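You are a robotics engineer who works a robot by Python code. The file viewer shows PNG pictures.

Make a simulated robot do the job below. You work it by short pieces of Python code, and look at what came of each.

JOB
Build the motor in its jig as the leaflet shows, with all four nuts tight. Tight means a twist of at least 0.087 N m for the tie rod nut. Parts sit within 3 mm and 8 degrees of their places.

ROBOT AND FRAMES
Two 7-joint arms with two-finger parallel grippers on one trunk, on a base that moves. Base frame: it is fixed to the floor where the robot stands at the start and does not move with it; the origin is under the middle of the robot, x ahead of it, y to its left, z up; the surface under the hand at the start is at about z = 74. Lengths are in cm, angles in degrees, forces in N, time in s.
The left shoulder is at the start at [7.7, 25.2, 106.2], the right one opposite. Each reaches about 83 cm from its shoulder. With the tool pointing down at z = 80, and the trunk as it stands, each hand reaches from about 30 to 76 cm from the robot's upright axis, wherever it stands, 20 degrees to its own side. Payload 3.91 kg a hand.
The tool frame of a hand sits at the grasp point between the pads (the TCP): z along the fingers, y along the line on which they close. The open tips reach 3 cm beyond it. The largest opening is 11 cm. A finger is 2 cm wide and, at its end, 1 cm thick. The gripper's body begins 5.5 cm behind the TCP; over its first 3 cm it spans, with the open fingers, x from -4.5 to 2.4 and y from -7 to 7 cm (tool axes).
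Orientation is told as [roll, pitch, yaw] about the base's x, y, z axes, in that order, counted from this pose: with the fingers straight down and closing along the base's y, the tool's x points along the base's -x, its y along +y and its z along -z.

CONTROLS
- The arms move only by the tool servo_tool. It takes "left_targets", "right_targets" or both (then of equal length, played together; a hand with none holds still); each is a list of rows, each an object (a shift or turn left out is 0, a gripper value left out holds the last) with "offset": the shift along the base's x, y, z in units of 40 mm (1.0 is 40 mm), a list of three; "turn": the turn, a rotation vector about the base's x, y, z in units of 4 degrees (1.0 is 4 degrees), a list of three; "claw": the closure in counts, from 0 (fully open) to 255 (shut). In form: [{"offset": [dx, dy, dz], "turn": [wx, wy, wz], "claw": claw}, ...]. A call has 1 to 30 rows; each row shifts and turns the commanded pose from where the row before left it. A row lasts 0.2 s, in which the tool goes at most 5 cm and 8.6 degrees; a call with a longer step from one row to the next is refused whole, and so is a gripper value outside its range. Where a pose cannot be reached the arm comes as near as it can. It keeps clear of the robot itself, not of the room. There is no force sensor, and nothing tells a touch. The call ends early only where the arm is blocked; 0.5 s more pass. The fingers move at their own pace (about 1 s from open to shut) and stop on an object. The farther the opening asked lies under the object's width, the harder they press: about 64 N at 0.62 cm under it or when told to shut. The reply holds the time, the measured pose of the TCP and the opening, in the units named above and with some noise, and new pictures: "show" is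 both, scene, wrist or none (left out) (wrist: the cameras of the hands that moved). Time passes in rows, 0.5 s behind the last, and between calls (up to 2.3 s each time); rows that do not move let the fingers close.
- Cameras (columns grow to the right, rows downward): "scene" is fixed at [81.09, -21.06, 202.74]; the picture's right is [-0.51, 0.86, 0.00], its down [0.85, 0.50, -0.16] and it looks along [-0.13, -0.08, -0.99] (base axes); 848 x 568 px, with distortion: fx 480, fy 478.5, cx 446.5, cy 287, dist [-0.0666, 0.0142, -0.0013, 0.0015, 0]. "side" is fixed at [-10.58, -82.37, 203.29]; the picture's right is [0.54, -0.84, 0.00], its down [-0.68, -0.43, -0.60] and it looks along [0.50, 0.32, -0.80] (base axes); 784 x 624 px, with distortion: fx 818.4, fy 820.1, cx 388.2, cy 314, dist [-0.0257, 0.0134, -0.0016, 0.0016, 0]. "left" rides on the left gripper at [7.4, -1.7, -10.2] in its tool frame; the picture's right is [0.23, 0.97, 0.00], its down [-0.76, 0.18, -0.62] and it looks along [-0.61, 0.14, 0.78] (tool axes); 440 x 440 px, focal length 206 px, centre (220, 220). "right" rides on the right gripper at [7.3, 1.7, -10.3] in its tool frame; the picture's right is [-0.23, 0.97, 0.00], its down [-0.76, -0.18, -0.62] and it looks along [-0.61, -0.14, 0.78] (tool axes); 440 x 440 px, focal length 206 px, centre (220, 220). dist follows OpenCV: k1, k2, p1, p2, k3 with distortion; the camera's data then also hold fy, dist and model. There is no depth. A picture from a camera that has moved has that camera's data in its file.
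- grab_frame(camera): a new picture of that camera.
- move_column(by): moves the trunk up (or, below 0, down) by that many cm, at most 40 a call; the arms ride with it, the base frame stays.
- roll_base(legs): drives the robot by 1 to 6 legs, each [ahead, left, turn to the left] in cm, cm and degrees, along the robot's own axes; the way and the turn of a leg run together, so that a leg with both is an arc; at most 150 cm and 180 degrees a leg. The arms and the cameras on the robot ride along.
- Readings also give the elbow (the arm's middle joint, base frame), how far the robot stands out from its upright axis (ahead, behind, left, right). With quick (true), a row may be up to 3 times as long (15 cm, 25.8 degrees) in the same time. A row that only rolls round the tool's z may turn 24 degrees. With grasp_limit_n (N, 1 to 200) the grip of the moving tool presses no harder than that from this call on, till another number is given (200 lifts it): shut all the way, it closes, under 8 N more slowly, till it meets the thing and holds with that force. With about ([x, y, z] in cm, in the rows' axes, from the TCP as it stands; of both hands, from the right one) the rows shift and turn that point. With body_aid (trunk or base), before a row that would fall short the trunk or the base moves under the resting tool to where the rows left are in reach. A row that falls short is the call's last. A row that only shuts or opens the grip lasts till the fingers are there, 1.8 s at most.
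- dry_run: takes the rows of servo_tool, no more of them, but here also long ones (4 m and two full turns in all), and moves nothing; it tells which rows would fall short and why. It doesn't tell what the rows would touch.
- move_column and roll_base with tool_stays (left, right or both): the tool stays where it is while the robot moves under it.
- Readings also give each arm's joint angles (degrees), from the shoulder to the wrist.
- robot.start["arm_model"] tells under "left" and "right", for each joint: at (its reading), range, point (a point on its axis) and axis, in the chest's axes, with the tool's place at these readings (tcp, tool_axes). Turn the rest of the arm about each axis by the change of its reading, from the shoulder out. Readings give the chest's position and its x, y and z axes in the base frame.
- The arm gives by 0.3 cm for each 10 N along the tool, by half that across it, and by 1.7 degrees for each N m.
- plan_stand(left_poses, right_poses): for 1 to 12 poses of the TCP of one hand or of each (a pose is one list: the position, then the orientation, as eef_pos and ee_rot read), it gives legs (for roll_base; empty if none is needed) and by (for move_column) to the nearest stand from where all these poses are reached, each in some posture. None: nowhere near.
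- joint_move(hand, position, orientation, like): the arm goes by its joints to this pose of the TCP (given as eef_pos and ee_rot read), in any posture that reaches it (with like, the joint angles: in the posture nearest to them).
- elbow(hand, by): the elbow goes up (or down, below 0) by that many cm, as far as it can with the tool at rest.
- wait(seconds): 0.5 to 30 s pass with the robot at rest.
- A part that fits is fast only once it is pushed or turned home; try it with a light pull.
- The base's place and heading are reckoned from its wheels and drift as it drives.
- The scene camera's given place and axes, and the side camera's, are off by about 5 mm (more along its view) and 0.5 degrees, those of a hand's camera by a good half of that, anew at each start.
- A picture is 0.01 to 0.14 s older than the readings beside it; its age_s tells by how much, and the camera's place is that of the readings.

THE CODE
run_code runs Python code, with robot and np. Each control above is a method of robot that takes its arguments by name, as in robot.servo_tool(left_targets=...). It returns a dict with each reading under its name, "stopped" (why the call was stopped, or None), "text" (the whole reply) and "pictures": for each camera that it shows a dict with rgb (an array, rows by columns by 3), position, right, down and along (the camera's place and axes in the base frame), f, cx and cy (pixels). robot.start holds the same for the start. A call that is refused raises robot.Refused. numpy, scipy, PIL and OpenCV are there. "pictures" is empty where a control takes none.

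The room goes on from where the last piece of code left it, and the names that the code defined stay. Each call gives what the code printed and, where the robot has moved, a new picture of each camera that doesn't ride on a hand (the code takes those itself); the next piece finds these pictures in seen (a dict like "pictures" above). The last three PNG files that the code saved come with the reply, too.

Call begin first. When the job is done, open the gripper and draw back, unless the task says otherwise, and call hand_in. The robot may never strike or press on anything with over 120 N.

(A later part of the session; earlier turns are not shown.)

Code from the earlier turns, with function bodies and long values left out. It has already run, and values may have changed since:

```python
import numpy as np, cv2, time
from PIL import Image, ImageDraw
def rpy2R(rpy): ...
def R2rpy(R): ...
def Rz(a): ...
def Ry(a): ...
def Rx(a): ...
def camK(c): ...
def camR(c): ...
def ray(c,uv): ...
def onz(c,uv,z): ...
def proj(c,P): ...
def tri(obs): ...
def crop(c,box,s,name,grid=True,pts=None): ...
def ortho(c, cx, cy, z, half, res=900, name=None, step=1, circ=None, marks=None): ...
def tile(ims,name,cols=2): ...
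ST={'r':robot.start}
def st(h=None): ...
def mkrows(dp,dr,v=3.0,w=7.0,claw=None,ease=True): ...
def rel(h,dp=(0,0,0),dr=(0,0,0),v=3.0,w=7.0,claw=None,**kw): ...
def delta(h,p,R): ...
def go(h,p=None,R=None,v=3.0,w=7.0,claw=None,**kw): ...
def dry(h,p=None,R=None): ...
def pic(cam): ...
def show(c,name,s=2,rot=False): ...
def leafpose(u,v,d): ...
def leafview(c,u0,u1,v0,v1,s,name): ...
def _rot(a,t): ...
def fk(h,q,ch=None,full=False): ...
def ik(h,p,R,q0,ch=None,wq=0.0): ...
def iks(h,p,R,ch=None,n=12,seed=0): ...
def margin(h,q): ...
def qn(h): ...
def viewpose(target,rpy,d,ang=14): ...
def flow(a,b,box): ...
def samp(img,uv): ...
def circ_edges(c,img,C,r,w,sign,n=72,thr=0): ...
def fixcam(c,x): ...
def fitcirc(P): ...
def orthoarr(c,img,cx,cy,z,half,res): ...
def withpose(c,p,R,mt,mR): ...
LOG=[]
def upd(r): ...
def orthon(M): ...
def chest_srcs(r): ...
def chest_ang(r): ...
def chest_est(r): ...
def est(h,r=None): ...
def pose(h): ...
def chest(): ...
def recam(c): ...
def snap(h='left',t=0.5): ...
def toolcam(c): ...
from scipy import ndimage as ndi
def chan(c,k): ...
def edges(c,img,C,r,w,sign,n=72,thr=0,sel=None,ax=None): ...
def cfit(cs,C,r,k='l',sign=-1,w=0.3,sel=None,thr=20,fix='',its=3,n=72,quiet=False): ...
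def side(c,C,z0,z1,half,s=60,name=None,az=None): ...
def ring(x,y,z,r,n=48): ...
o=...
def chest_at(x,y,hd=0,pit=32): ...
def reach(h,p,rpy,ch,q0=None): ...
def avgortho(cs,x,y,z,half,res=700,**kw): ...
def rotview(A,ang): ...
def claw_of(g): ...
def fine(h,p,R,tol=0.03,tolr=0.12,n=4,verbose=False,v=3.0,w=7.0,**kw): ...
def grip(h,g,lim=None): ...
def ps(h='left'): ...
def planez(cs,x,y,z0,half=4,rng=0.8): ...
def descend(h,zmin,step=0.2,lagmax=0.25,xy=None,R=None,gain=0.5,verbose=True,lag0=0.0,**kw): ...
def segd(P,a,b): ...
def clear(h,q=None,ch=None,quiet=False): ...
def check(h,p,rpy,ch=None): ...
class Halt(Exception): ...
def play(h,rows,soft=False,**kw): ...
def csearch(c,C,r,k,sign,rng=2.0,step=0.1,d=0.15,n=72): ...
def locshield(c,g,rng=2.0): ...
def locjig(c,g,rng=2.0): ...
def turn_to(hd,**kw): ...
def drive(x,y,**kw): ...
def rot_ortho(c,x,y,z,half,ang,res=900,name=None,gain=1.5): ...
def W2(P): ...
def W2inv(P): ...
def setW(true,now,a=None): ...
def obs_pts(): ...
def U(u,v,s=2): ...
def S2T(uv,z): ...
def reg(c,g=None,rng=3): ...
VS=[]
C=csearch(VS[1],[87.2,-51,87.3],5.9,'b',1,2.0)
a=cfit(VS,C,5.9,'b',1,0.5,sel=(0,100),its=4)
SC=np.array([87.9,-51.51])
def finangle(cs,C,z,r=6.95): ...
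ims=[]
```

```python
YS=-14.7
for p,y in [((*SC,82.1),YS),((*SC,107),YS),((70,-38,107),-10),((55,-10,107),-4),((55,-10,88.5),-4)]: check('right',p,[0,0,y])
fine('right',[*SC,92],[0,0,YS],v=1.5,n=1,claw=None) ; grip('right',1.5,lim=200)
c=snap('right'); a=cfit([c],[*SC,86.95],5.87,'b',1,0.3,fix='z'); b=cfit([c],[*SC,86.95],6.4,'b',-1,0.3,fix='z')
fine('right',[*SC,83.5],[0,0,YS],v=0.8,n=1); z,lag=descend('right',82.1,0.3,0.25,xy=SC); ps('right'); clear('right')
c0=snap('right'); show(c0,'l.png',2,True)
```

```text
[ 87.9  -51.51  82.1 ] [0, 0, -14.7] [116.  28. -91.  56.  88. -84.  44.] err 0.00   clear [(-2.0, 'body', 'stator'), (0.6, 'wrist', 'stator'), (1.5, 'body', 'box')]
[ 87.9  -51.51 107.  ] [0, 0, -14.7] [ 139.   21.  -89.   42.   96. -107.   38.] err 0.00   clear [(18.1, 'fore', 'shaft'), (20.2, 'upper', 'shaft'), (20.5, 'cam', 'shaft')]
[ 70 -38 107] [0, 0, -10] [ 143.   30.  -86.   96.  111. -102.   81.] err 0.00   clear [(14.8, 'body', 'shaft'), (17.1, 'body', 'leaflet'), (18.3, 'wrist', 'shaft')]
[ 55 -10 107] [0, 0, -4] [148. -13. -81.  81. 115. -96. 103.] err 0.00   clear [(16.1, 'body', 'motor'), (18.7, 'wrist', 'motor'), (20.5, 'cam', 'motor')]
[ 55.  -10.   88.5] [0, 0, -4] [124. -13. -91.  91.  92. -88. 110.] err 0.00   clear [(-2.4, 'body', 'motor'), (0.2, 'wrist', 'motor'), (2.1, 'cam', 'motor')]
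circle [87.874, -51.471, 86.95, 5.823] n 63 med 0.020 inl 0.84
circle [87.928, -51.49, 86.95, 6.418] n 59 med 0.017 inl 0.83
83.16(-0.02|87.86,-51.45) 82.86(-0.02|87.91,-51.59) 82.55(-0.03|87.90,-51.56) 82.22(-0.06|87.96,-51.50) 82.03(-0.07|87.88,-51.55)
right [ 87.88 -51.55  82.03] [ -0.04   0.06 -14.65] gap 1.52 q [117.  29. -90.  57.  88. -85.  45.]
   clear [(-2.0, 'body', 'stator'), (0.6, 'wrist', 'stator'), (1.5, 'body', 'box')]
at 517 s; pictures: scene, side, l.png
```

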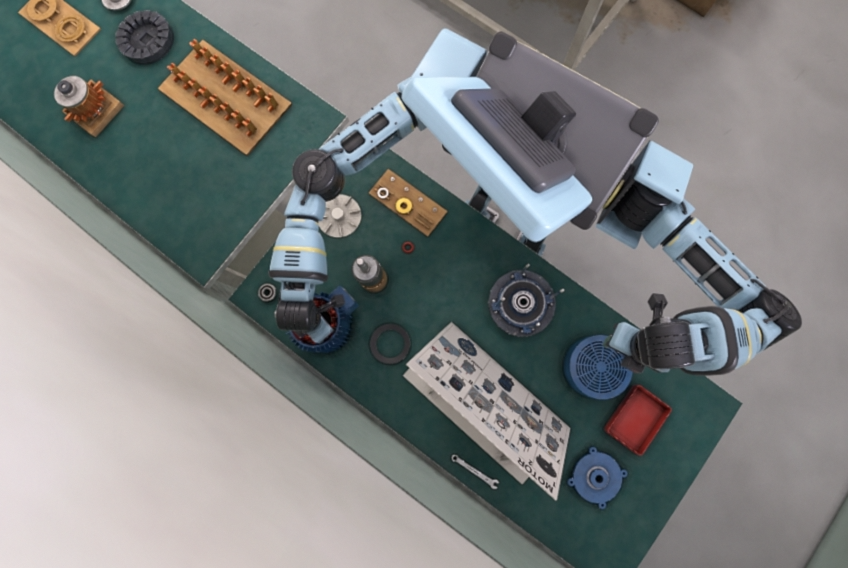

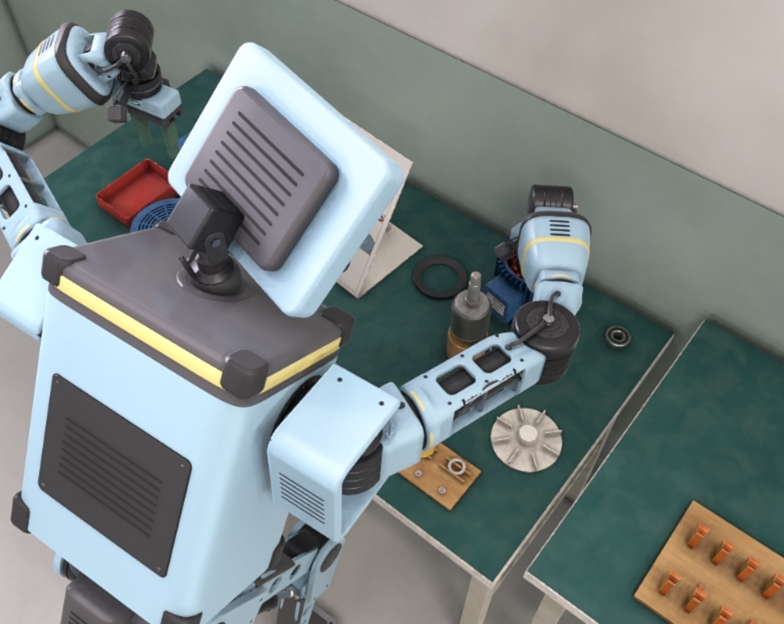

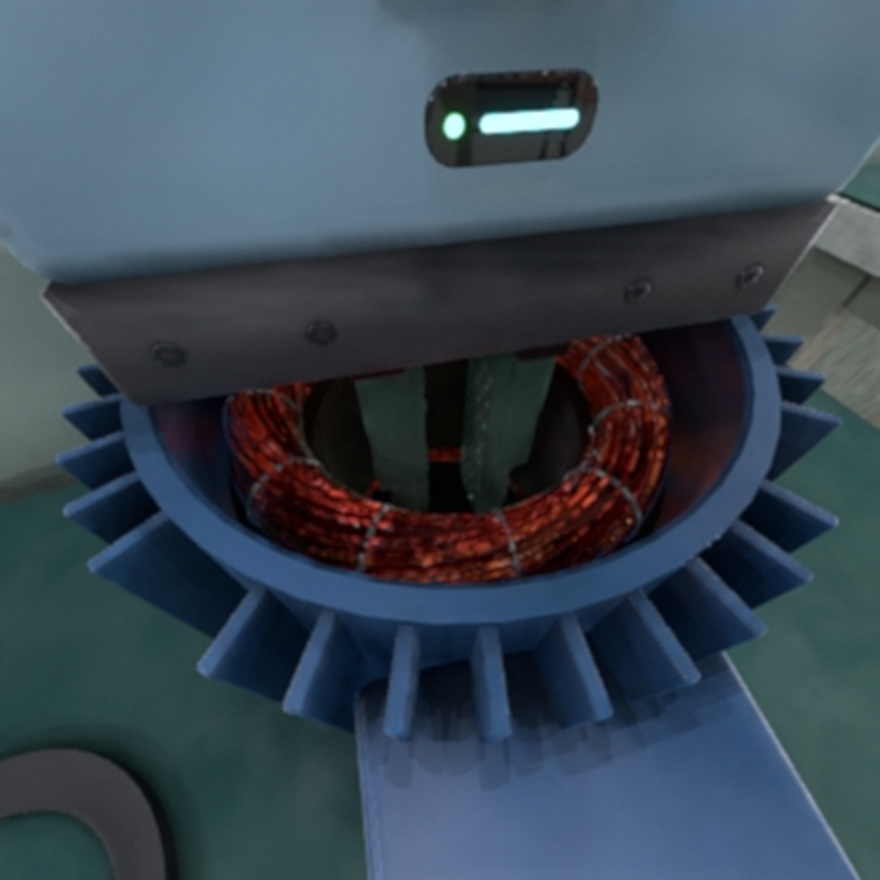

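```python
for g in (3.0,3.6,4.2,5.0,6.5):
    print(g,grip('right',g),pose('right')[0])
c1=snap('right'); z0=pose('right')[0][2]
def inhand_stator(c,z=-4.92): return cfit([toolcam(c)],[0,0,z],5.87,'b',1,0.35,fix='r',sel=(0,100),thr=15)
inhand_stator(c1)
for i in range(5):
    rel('right',[0,0,0.5],v=0.3); p,R=pose('right'); print(round(z0+0.5*(i+1),2),p,R2rpy(R),ST['r']['right_finger_gap'])
c2=snap('right'); inhand_stator(c2); upd(robot.wait(seconds=4)); c3=snap('right'); inhand_stator(c3); ps('right')
tile([show(c1,None,1.5,True),show(c3,None,1.5,True)],'l.png')
```

```text
3.0 3.04 [ 87.88 -51.55  82.04]
3.6 3.54 [ 87.88 -51.55  82.04]
4.2 3.71 [ 87.91 -51.54  82.04]
5.0 3.76 [ 87.91 -51.54  82.04]
6.5 3.76 [ 87.91 -51.54  82.03]
circle [0.049, 0.042, -5.019, 5.87] n 40 med 0.015 inl 0.65
82.53 [ 87.86 -51.55  82.04] [  0.03  -0.07 -14.74] 3.76
83.03 [ 87.77 -51.45  81.95] [  0.01  -0.03 -14.64] 3.76
83.53 [ 87.72 -51.37  81.93] [  0.12  -0.01 -14.55] 3.76
84.03 [ 87.67 -51.38  81.87] [  0.09   0.01 -14.65] 3.76
84.53 [ 87.66 -51.5   82.06] [ -0.24  -0.11 -14.64] 3.76
circle [0.027, 0.058, -5.054, 5.87] n 40 med 0.033 inl 0.75
circle [0.055, 0.044, -5.012, 5.87] n 40 med 0.019 inl 0.65
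right [ 87.6  -51.53  81.91] [ -0.35   0.   -14.63] gap 3.76 q [117.  29. -90.  59.  87. -86.  46.]
at 547 s; pictures: scene, side, l.png
```

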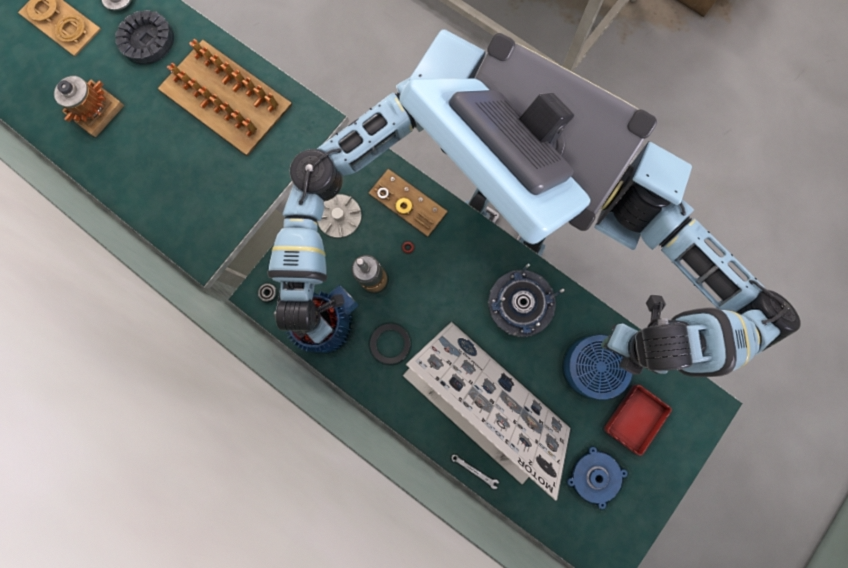

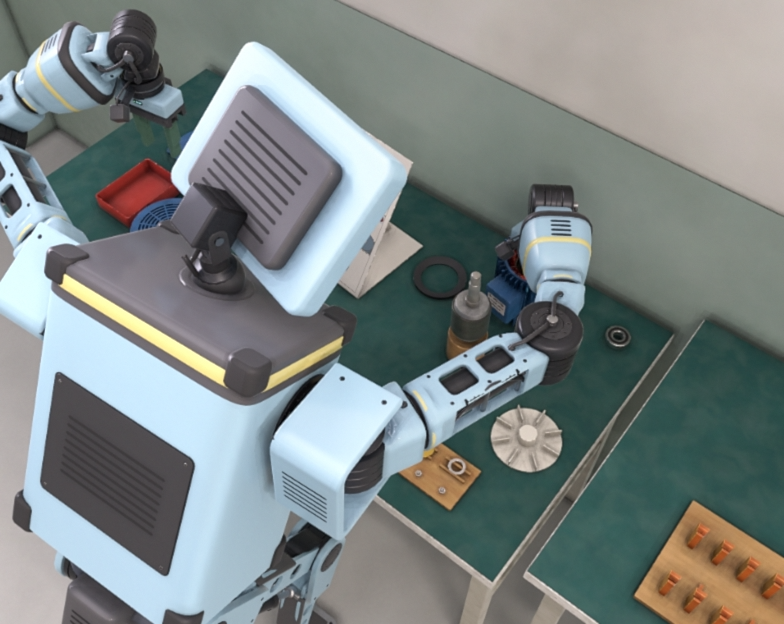

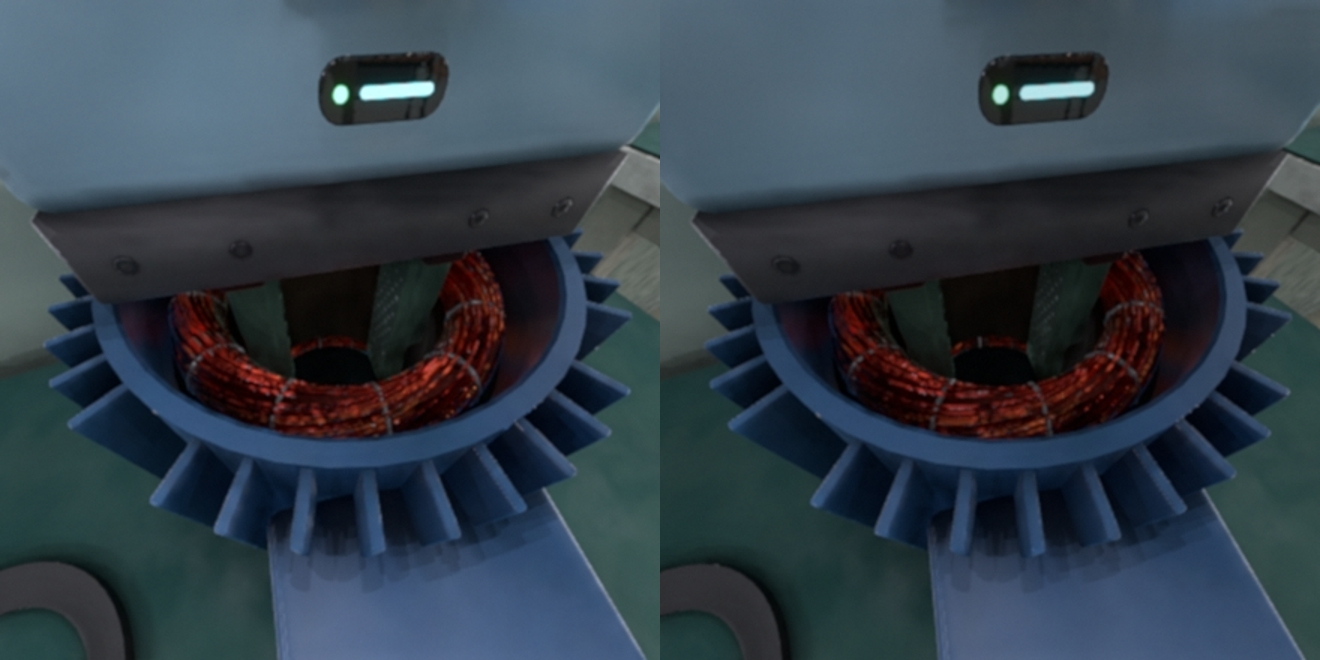

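```python
for r in LOG[-11:]:
    print(r['t'],r['right_eef_pos'],r['chest position'],'%.2f'%chest_ang(r)[1],r['right_joint angles'],r['robot x, y, heading'],r['left_eef_pos'],r['trunk travel left (down, up)'])
print(ST['r']['text'])
```

```text
535.8 [88.48, -51.24, 82.13] [27.29, -26.32, 107.51] 32.16 [117.2, 28.6, -90.5, 57.2, 87.9, -85.2, 44.8] [21.16, -26.6, 1.6] [58.38, 10.02, 107.92] [-32.7, 18.7]
536.4 [88.48, -51.24, 82.13] [27.29, -26.32, 107.51] 32.16 [117.2, 28.6, -90.5, 57.2, 87.9, -85.2, 44.8] [21.16, -26.6, 1.6] [58.38, 10.02, 107.92] [-32.7, 18.7]
537.0 [88.48, -51.24, 82.13] [27.29, -26.32, 107.51] 32.16 [117.2, 28.6, -90.5, 57.2, 87.9, -85.2, 44.8] [21.16, -26.6, 1.6] [58.38, 10.02, 107.92] [-32.7, 18.7]
537.8 [88.48, -51.24, 82.13] [27.33, -26.41, 107.45] 32.21 [117.3, 28.8, -90.4, 57.6, 87.8, -85.3, 45.1] [21.16, -26.6, 1.6] [58.32, 10.06, 107.91] [-32.7, 18.7]
538.6 [88.48, -51.24, 82.13] [27.43, -26.41, 107.3] 32.26 [117.3, 28.9, -90.3, 58.0, 87.7, -85.4, 45.3] [21.16, -26.6, 1.7] [58.53, 9.97, 107.83] [-32.7, 18.7]
539.4 [88.48, -51.24, 82.13] [27.48, -26.43, 107.29] 32.29 [117.3, 29.0, -90.2, 58.3, 87.7, -85.4, 45.4] [21.16, -26.6, 1.7] [58.58, 9.95, 107.82] [-32.7, 18.7]
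540.2 [88.48, -51.24, 82.13] [27.59, -26.5, 107.3] 32.33 [117.3, 29.1, -90.1, 58.5, 87.6, -85.5, 45.6] [21.16, -26.6, 1.7] [58.56, 10.03, 107.73] [-32.7, 18.7]
541.2 [88.46, -51.37, 82.33] [27.63, -26.53, 107.3] 32.35 [117.5, 29.2, -90.0, 58.7, 87.3, -85.9, 45.7] [21.16, -26.6, 1.6] [58.6, 10.0, 107.73] [-32.7, 18.7]
541.8 [88.46, -51.38, 82.32] [27.63, -26.54, 107.3] 32.35 [117.5, 29.2, -90.1, 58.7, 87.3, -85.9, 45.7] [21.16, -26.6, 1.6] [58.61, 9.98, 107.72] [-32.7, 18.7]
546.0 [88.46, -51.38, 82.29] [27.63, -26.54, 107.3] 32.35 [117.4, 29.2, -90.1, 58.7, 87.3, -85.9, 45.7] [21.16, -26.6, 1.6] [58.61, 9.98, 107.7] [-32.7, 18.7]
546.5 [88.46, -51.38, 82.29] [27.63, -26.54, 107.3] 32.35 [117.4, 29.2, -90.1, 58.7, 87.3, -85.9, 45.7] [21.16, -26.6, 1.6] [58.61, 9.98, 107.7] [-32.7, 18.7]
t: 546.5
left_eef_pos: [58.61, 9.98, 107.7]
left_ee_rot: [-0.1, 0.2, 5.0]
left_finger_gap: 5.06
left_joint angles: [146.2, 71.6, -78.2, 118.3, -64.8, 115.8, -123.0]
left_elbow: [39.38, 30.04, 112.1]
right_eef_pos: [88.46, -51.38, 82.29]
right_ee_rot: [-0.3, -0.1, -14.6]
right_finger_gap: 3.76
right_joint angles: [117.4, 29.2, -90.1, 58.7, 87.3, -85.9, 45.7]
right_elbow: [60.49, -64.56, 103.93]
trunk travel left (down, up): [-32.7, 18.7]
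robot x, y, heading: [21.16, -26.6, 1.6]
stands out: [71.6, 30.9, 62.8, 45.5]
chest position: [27.63, -26.54, 107.3]
chest axes: [[0.8445, 0.0221, -0.5351], [-0.0253, 0.9997, 0.0013], [0.535, 0.0124, 0.8448]]
at 547 s; pictures: none, as the robot has not moved
```

```python
for i in range(4):
    rel('right',[0,0,0.5],v=0.3); r=ST['r']; print(r['right_eef_pos'],r['right_ee_rot'],r['right_finger_gap'],r['chest position'])
c2=snap('right'); inhand_stator(c2); upd(robot.wait(seconds=5)); c3=snap('right'); inhand_stator(c3); print(ST['r']['right_eef_pos'])
print(flow(c1['rgb'],c3['rgb'],[120,100,320,190]),flow(c2['rgb'],c3['rgb'],[120,100,320,190]))
```

```text
[88.33, -51.39, 82.61] [-0.3, 0.0, -14.6] 3.76 [27.62, -26.55, 107.3]
[88.56, -51.27, 83.25] [-0.2, 0.0, -14.6] 3.76 [27.65, -26.65, 107.67]
[88.57, -51.32, 83.8] [-0.3, 0.0, -14.6] 3.76 [27.64, -26.64, 107.67]
[88.5, -51.52, 84.38] [-0.3, 0.0, -14.6] 3.76 [27.62, -26.64, 107.67]
circle [0.031, 0.045, -5.033, 5.87] n 37 med 0.028 inl 0.78
circle [0.033, -0.02, -4.946, 5.87] n 38 med 0.019 inl 0.74
[88.55, -51.53, 84.39]
[-0.09 -1.58] [-0.   -0.43]
at 559 s; pictures: scene, side
```

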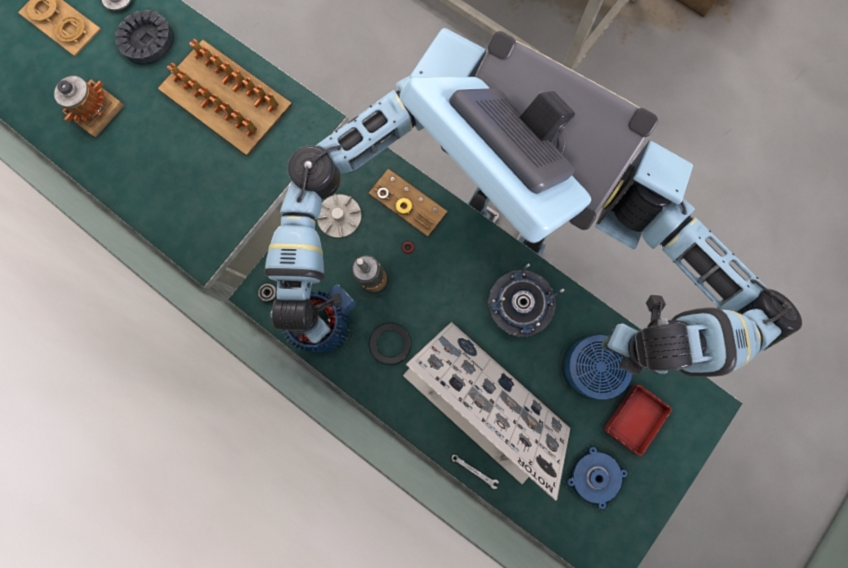

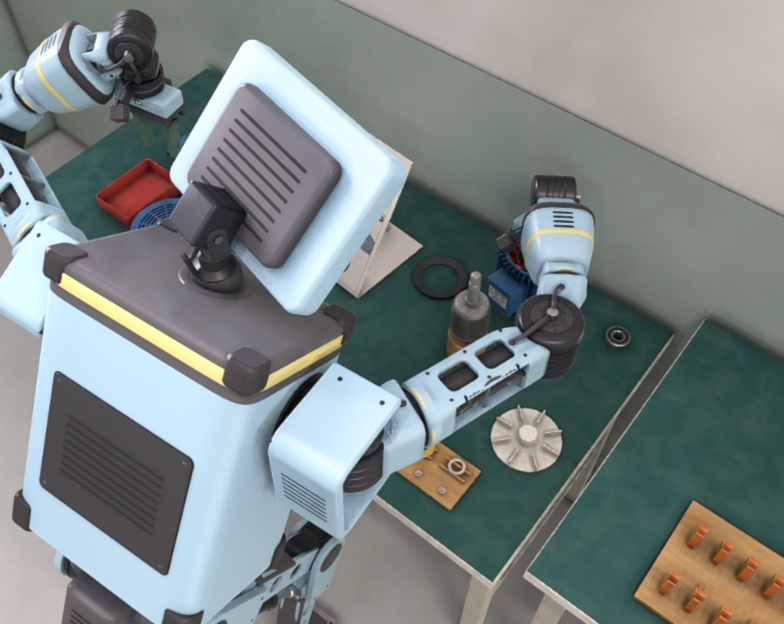

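```python
lib14 = r'''
MODE={'avg':False,'off':np.zeros(3)}
_chest_model=chest_est if '_chest_model' not in globals() else _chest_model
def chest_avg(r):
    S_,cR,_=chest_srcs(r); return (S_[0]+S_[1]+S_[3])/3,cR
def chest_est(r):
    if r.get('avg') is not None:
        p,cR=chest_avg(r); return p+r['avg'],cR
    return _chest_model(r)
def upd(r):
    if 'left_eef_pos' in r:
        if MODE['avg']: r['avg']=MODE['off'].copy()
        ST['r']=r; LOG.append({k:v for k,v in r.items() if k not in('pictures','text','arm_model')})
    if r.get('stopped'): print('STOPPED:',r['stopped'])
    extra=[l for l in r['text'].split('\n') if l.strip() and 'joints allow' not in l and not any(l.startswith(k) for k in ['t:','left_','right_','trunk travel','robot x','stands out','chest '])]
    if extra: print('  >>',' | '.join(extra))
    return r
'''
open('lib14.py','w').write(lib14); exec(lib14)
Ls=[r for r in LOG if 490<r['t']<537]; D=np.array([_chest_model(r)[0]-chest_avg(r)[0] for r in Ls]); print(D.mean(0),D.std(0))
MODE.update(avg=True,off=D.mean(0)); ST['r']['avg']=MODE['off']
for p,rpy in [([57,-9,101],[0,0,0]),([55,9,99],[-55,0,0])]: check('left',p,rpy)
go('left',[57.5,-9,101],[0,0,0],v=4,claw=0); c=snap(t=0.5); VJ=[c]
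M=locjig(c,W2([56.69,-11.25]),2); a=cfit([c],[*M,81.75],1.93,'r',1,0.25,fix='zr')
go('left',[56,2,103],[-20,0,0],v=4); go('left',[55,9,99],[-55,0,0],v=4); c=snap(); VJ.append(c)
a=cfit(VJ,[*M,81.75],1.93,'r',1,0.25); b=cfit(VJ,[*M,79.54],8.85,'g-r',1,0.25,sel=(70,180),fix='r')
tile([rot_ortho(VJ[0],*M,80.3,10,40.7,660),show(c,None,1.5,True)],'t.png')
```

```text
[-0.57 -0.29 -0.03] [0.02 0.03 0.03]
[ 57  -9 101] [0, 0, 0] [141.  46. -83. 130. -67.  97. -96.] err 0.00   clear [(10.1, 'body', 'motor'), (12.8, 'wrist', 'motor'), (14.6, 'cam', 'motor')]
[55  9 99] [-55, 0, 0] [ 135.   99.  -95.  119.  -36.   79. -163.] err 0.00   clear [(15.3, 'body', 'cover'), (16.1, 'body', 'motor'), (18.2, 'upper', 'motor')]
circle [55.169, -10.436, 79.54, 8.85] n 67 med 0.031 inl 0.64
circle [55.179, -10.52, 81.75, 1.93] n 72 med 0.009 inl 1.00
circle [55.22, -10.518, 81.584, 1.924] n 144 med 0.016 inl 0.92
circle [55.195, -10.435, 79.373, 8.85] n 78 med 0.034 inl 0.59
at 568 s; pictures: scene, side, t.png
```

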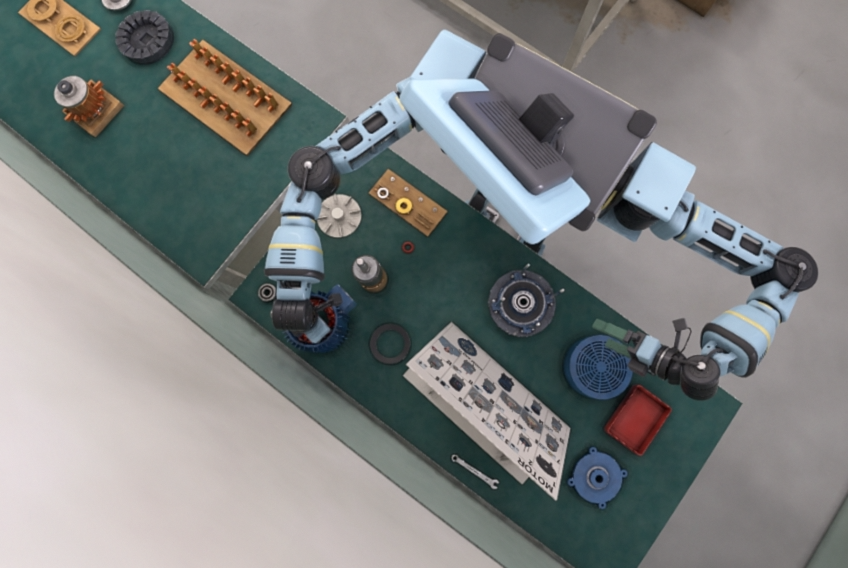

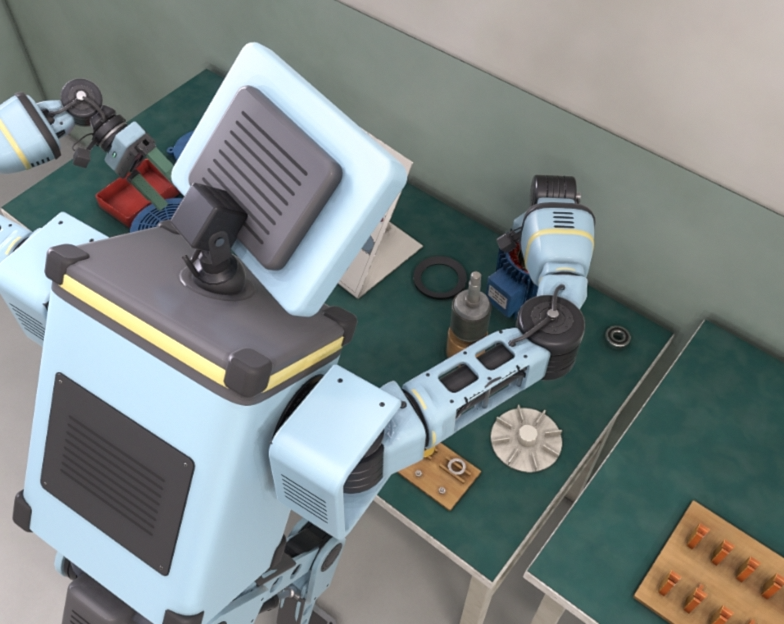

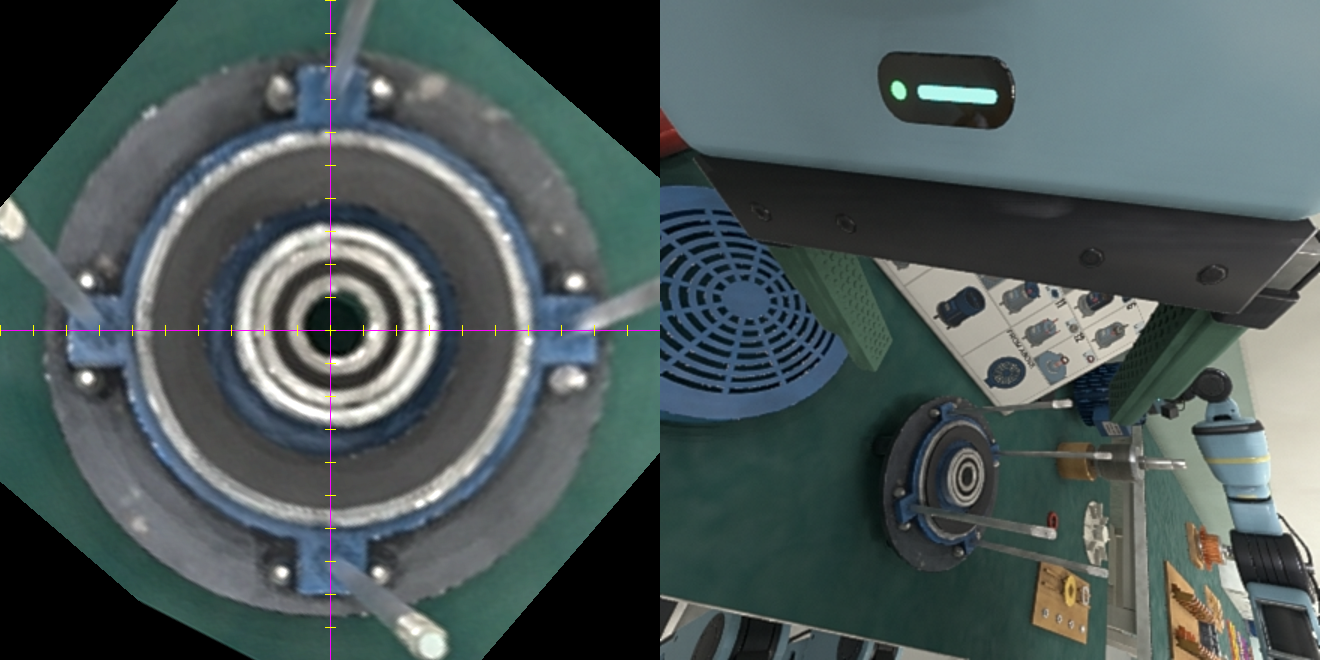

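```python
M=np.array([55.21,-10.51]); setW([56.69,-11.25],M,1.7); YJ=-4.3
p0=pose('right')[0]
rows=mkrows([-0.5,0,23],[0,0,0],1.5)+mkrows([-16,14,0],[0,0,5],2.5)
rows2=mkrows(np.r_[M-p0[:2]-[-16.5,14],-1.5],[0,0,5.3],2.5)
print(robot.dry_run(right_targets=mkrows([-0.5,0,23],[0,0,0],4,ease=False)+mkrows([-16,14,0],[0,0,5],4,ease=False)+mkrows(np.r_[M-p0[:2]-[-16.5,14],-1.5],[0,0,5.3],4,ease=False))['text'])
play('right',mkrows([-0.5,0,23],[0,0,0],1.5)); ps('right'); c=snap('right',0); print(flow(c1['rgb'],c['rgb'],[150,130,290,190]),c['gap'])
assert pose('right')[0][2]>106
play('right',mkrows([-16,14,0],[0,0,5],2.5)+rows2); ps('right')
c4=snap('right'); print(flow(c1['rgb'],c4['rgb'],[150,130,290,190]),c4['gap']); inhand_stator(c4)
o=snap('left',0); tile([show(c4,None,1.5,True),show(o,None,1.5,True)],'t.png')
```

```text
map: turn 1.70 shift at jig [-1.48  0.74]
right hand would fall short: row 20 (row 20: the arm would meet the robot's body; short by 1.5 cm and 0.0 degrees; the last pose is in reach with the trunk moved by 10.0 cm; with body_aid the robot looks for a place from which the rows are in reach)
right [ 88.   -51.61 107.51] [ -0.09  -0.1  -14.73] gap 3.76 q [ 140.   21.  -86.   42.   93. -109.   38.]
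[-3.28 -8.16] 3.76
  >> right hand out of reach, approached as far as the arm can: row 23 (row 23: the arm would meet the robot's body; short by 0.5 cm and 0.0 degrees)
Traceback (most recent call last):
  File "code74", line 9, in <module>
    play('right',mkrows([-16,14,0],[0,0,5],2.5)+rows2); ps('right')
    ~~~~^^^^^^^^^^^^^^^^^^^^^^^^^^^^^^^^^^^^^^^^^^^^^^
Halt: move stopped
at 579 s; pictures: scene, side
```

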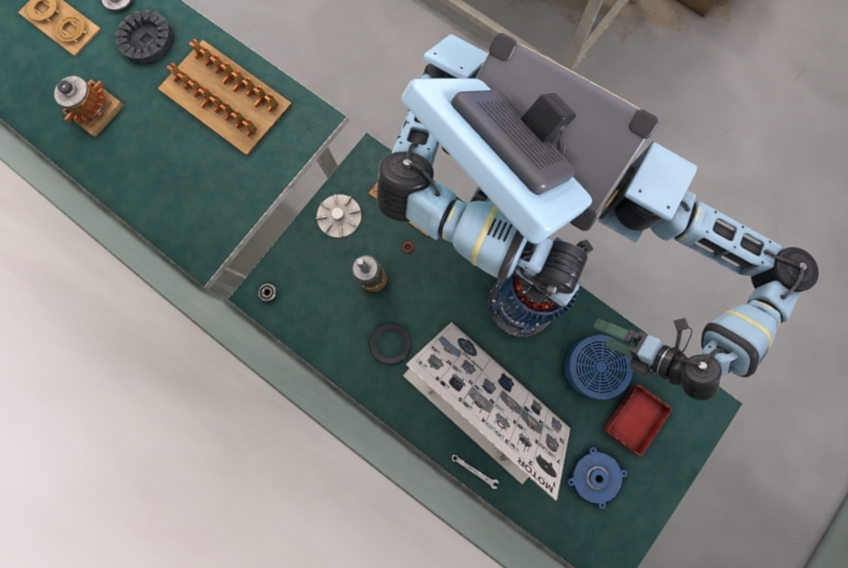

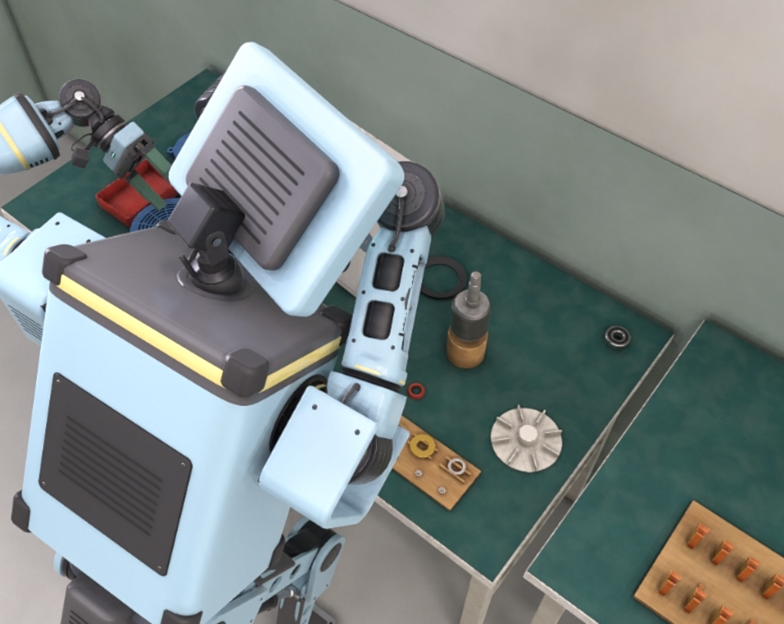

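```python
c4=snap('right',0); o=snap('left',0); ps('right'); print(c4['gap']); inhand_stator(c4,-4.6)
tile([show(c4,None,1.5,True),show(o,None,1.5,True),ortho(toolcam(c1),0,0,-4.95,9,660),ortho(toolcam(c4),0,0,-4.95,9,660)],'t.png')
```

```text
right [ 56.03 -11.56 106.66] [-0.25 -1.02 -4.75] gap 3.76 q [151. -10. -84.  83. 117. -94. 102.]
3.76
circle [0.123, 0.053, -4.941, 5.87] n 37 med 0.012 inl 0.68
at 581 s; pictures: t.png
```

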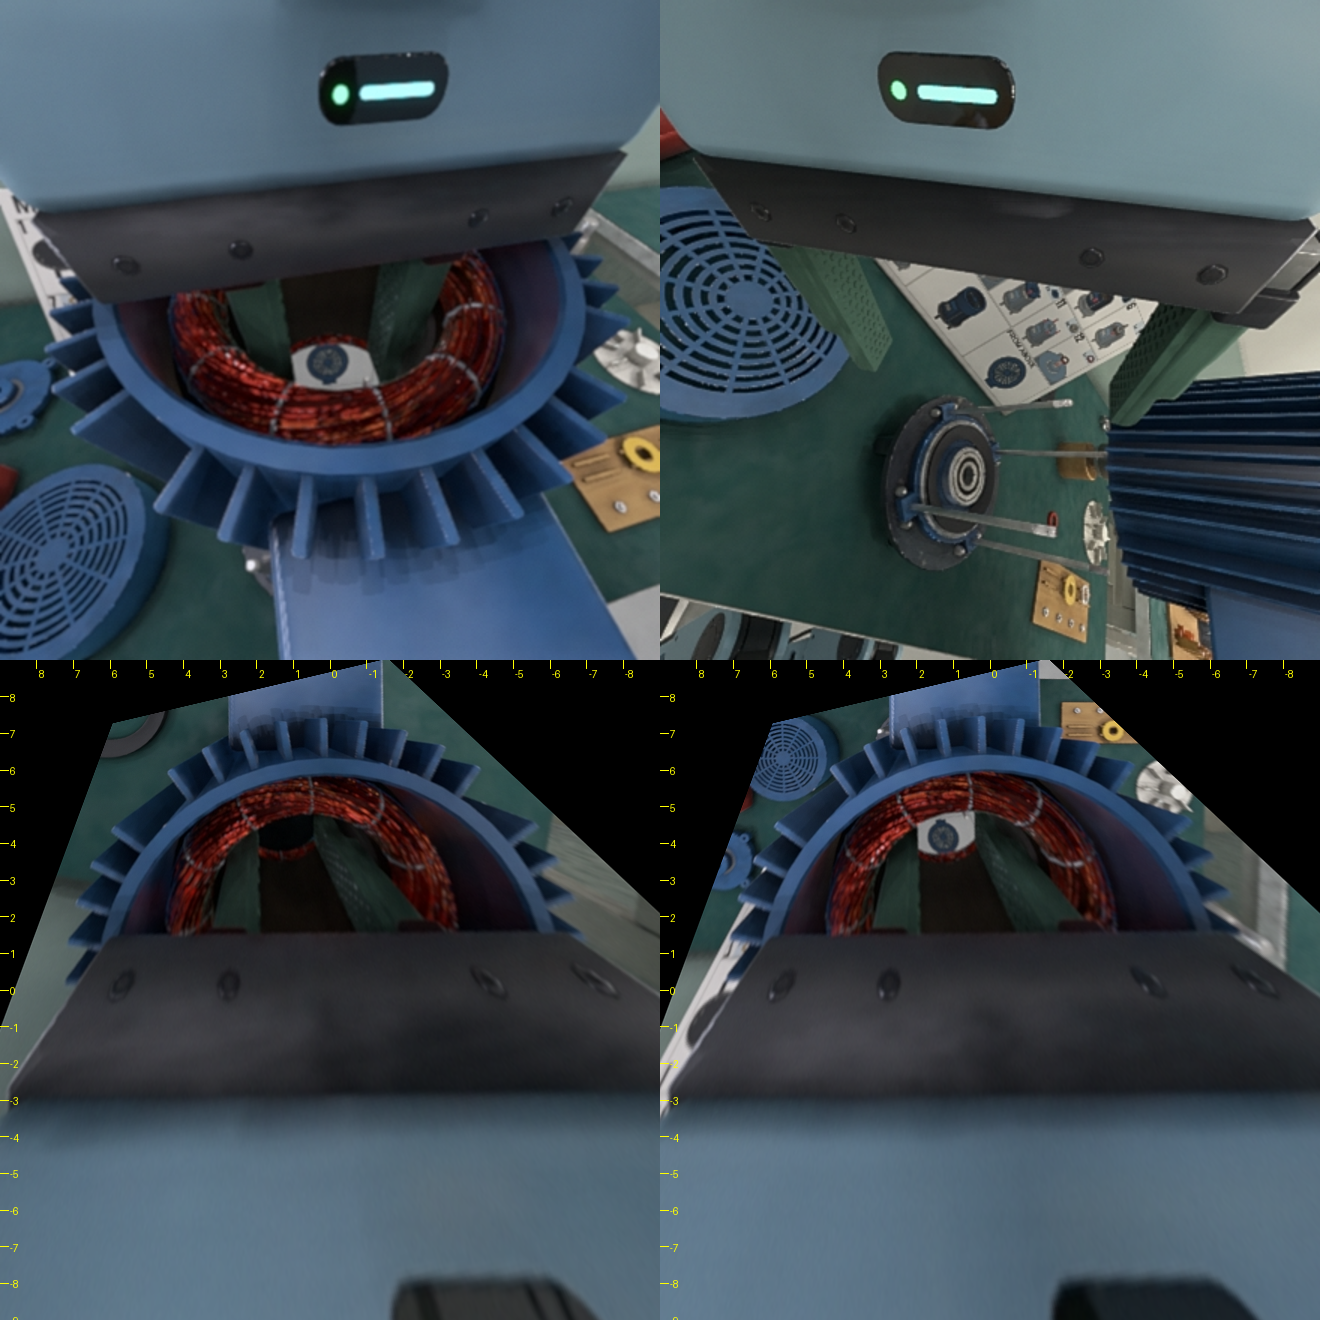

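```python
go('right',[55.6,-10.9,104.6],[0,0.3,YJ],v=0.8); go('right',[M[0]-0.0,M[1]-0.04,104.3],[0,0.7,YJ],v=0.5); ps('right')
o=snap('left'); c4=snap('right',0)
def rodpts(M,ang,zs): return np.array([[M[0]+6.95*np.cos(np.radians(ang+90*k)),M[1]+6.95*np.sin(np.radians(ang+90*k)),z] for k in range(4) for z in zs])
def level_view(c,T,half=25,res=1000,pts=None,name=None):
    d=np.array(T,float)-c['position']; d[2]=0; d/=np.linalg.norm(d); v={'position':c['position'],'along':d,'down':np.array([0,0,-1.]),'right':np.cross([0,0,-1.],d),'f':res/2/np.tan(np.radians(half)),'cx':res/2,'cy':res/2}
    v['cy']=res/2-(proj(v,T)[1]-res/2); U_,V_=np.meshgrid(np.arange(res),np.arange(res)); P=c['position']+ray(v,np.c_[U_.ravel(),V_.ravel()])*20
    uv=proj(c,P).astype(np.float32); im=cv2.remap(c['rgb'],uv[:,0].reshape(res,res),uv[:,1].reshape(res,res),cv2.INTER_CUBIC)
    I=Image.fromarray(np.clip(im*1.6,0,255).astype(np.uint8)); D=ImageDraw.Draw(I)
    if pts is not None:
        for u in proj(v,pts): D.ellipse([u[0]-1.5,u[1]-1.5,u[0]+1.5,u[1]+1.5],fill=(255,0,255))
    if name: I.save(name)
    return I,v
I,v=level_view(o,[*M,98],24,1100,pts=rodpts(M,40.7,np.arange(83,110,2.)),name='t.png')
```

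```text
right [ 55.44 -10.86 104.39] [ 0.05  0.57 -4.34] gap 3.76 q [156. -11. -92.  84. 124. -85.  99.]
at 586 s; pictures: scene, side, t.png
```

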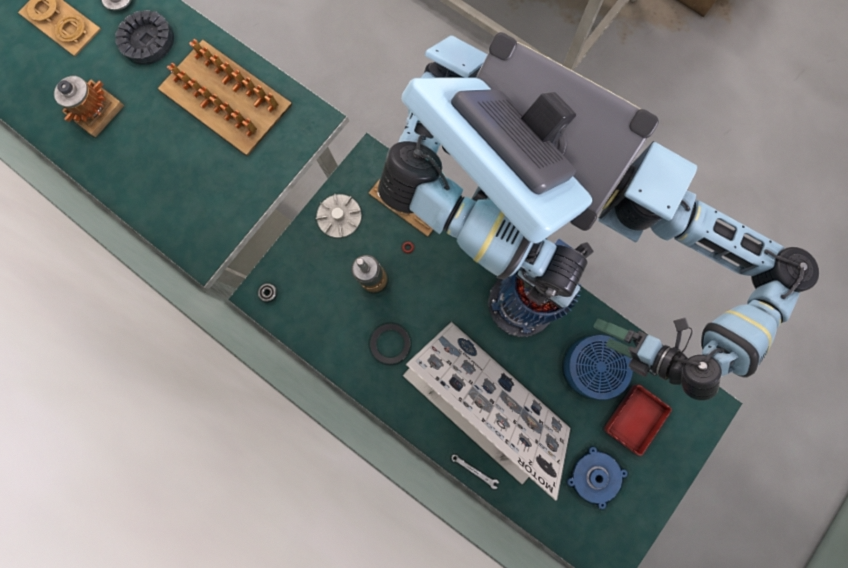

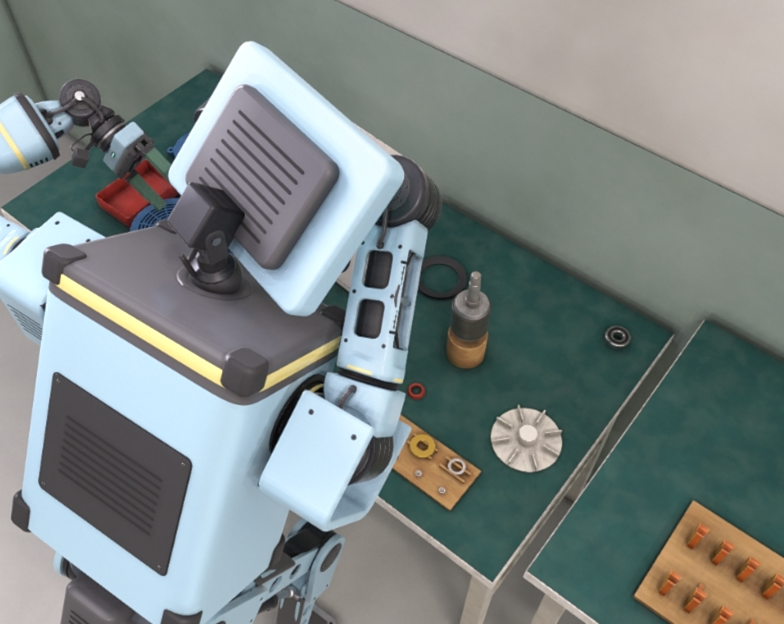

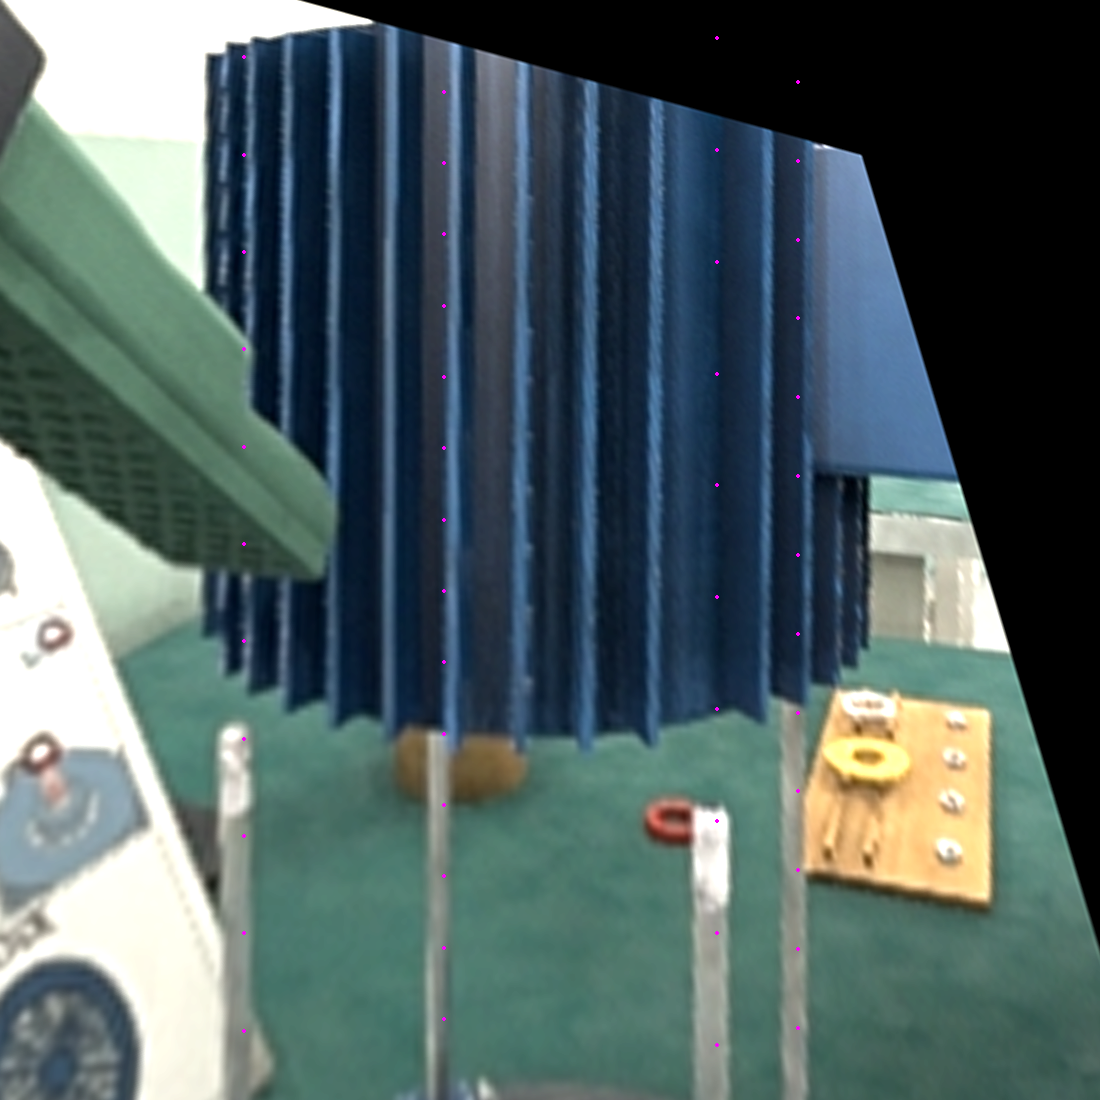

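```python
T=M+[-0.02,-0.02]
fine('right',[*T,103.9],[0,0.9,YJ],v=0.5,n=2,tol=0.07,tolr=0.2,verbose=True); ps('right')
z,lag=descend('right',101.5,0.3,0.45,xy=T); ps('right')
o=snap('left',0); I,v=level_view(o,[*M,96],24,900,name='t.png')
```

```text
err [-0.27  0.34 -0.49] [-0.03  0.32  0.14]
  >> right hand out of reach, approached as far as the arm can: row 2 (row 2: the arm would meet the robot's body; short by 0.3 cm and 0.0 degrees)
Traceback (most recent call last):
  File "code77", line 3, in <module>
    fine('right',[*T,103.9],[0,0.9,YJ],v=0.5,n=2,tol=0.07,tolr=0.2,verbose=True); ps('right')
    ~~~~^^^^^^^^^^^^^^^^^^^^^^^^^^^^^^^^^^^^^^^^^^^^^^^^^^^^^^^^^^^^^^^^^^^^^^^^
Halt: move stopped
at 589 s; pictures: scene, side
```

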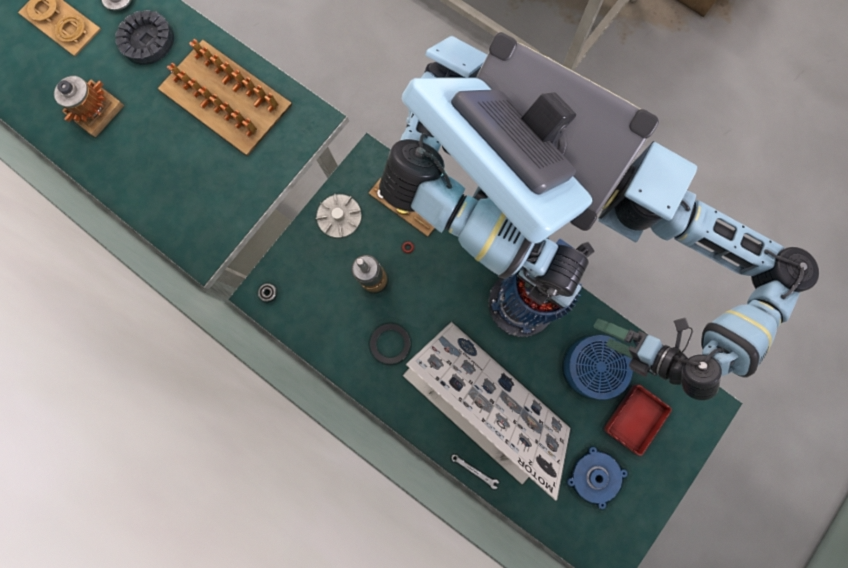

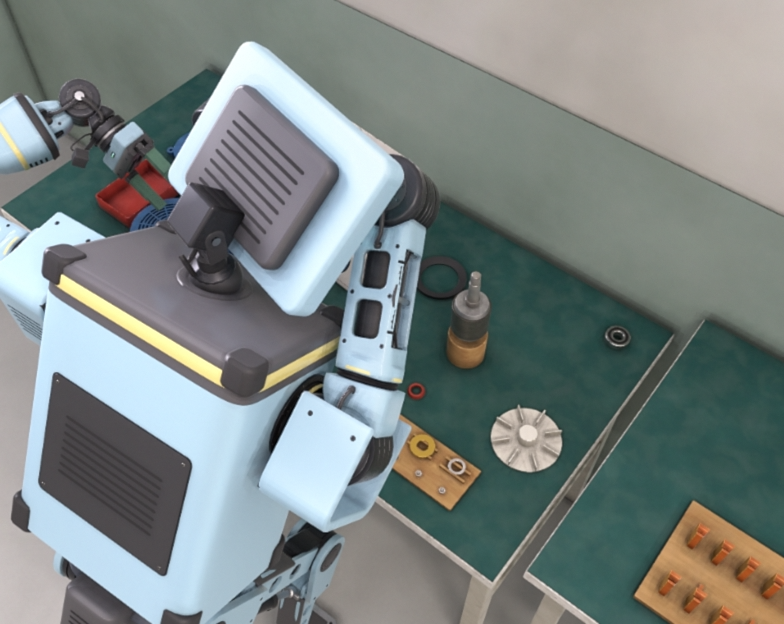

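```python
rel('right',[1.0,-1.0,1.5],v=0.6); ps('right')
r=upd(robot.roll_base(legs=[[-5,6,0]],tool_stays='both')); st()
o=snap('left'); c4=snap('right',0); print(c4['gap']); inhand_stator(c4,-4.6)
C=csearch(o,[*M,81.6],1.93,'r',1,1.5,d=0.2); a=cfit([o],C,1.92,'r',1,0.25,fix='zr'); b=cfit([o],[a[0],a[1],79.37],8.85,'g-r',1,0.25,sel=(70,180),fix='zr')
I,v=level_view(o,[*a[:2],92],28,1000,pts=rodpts(a[:2],40.7,np.arange(83,110,2.)),name='t.png')
```

```text
right [ 56.27 -11.83 105.72] [-0.05  0.42 -4.49] gap 3.76 q [153. -10. -88.  84. 121. -90. 100.]
left [55.48, 9.64, 99.0] [-54.7, 0.2, -0.1] gap 10.97 q [121.9, 86.4, -83.3, 117.7, -37.9, 69.7, -156.9] el [27.28, 37.58, 106.63]
right [56.78, -11.5, 105.82] [0.0, 0.7, -4.3] gap 3.76 q [150.2, 0.5, -88.9, 87.5, 118.5, -92.3, 93.8] el [53.57, -42.31, 121.72]
t 594.2 base [16.05, -20.52, 1.6] chest [22.26, -20.59, 107.5] [-32.7, 18.7]
3.76
circle [0.144, 0.052, -4.923, 5.87] n 38 med 0.013 inl 0.71
circle [55.159, -10.527, 81.6, 1.92] n 72 med 0.016 inl 0.97
circle [55.165, -10.544, 79.37, 8.85] n 36 med 0.040 inl 0.56
at 595 s; pictures: scene, side, t.png
```

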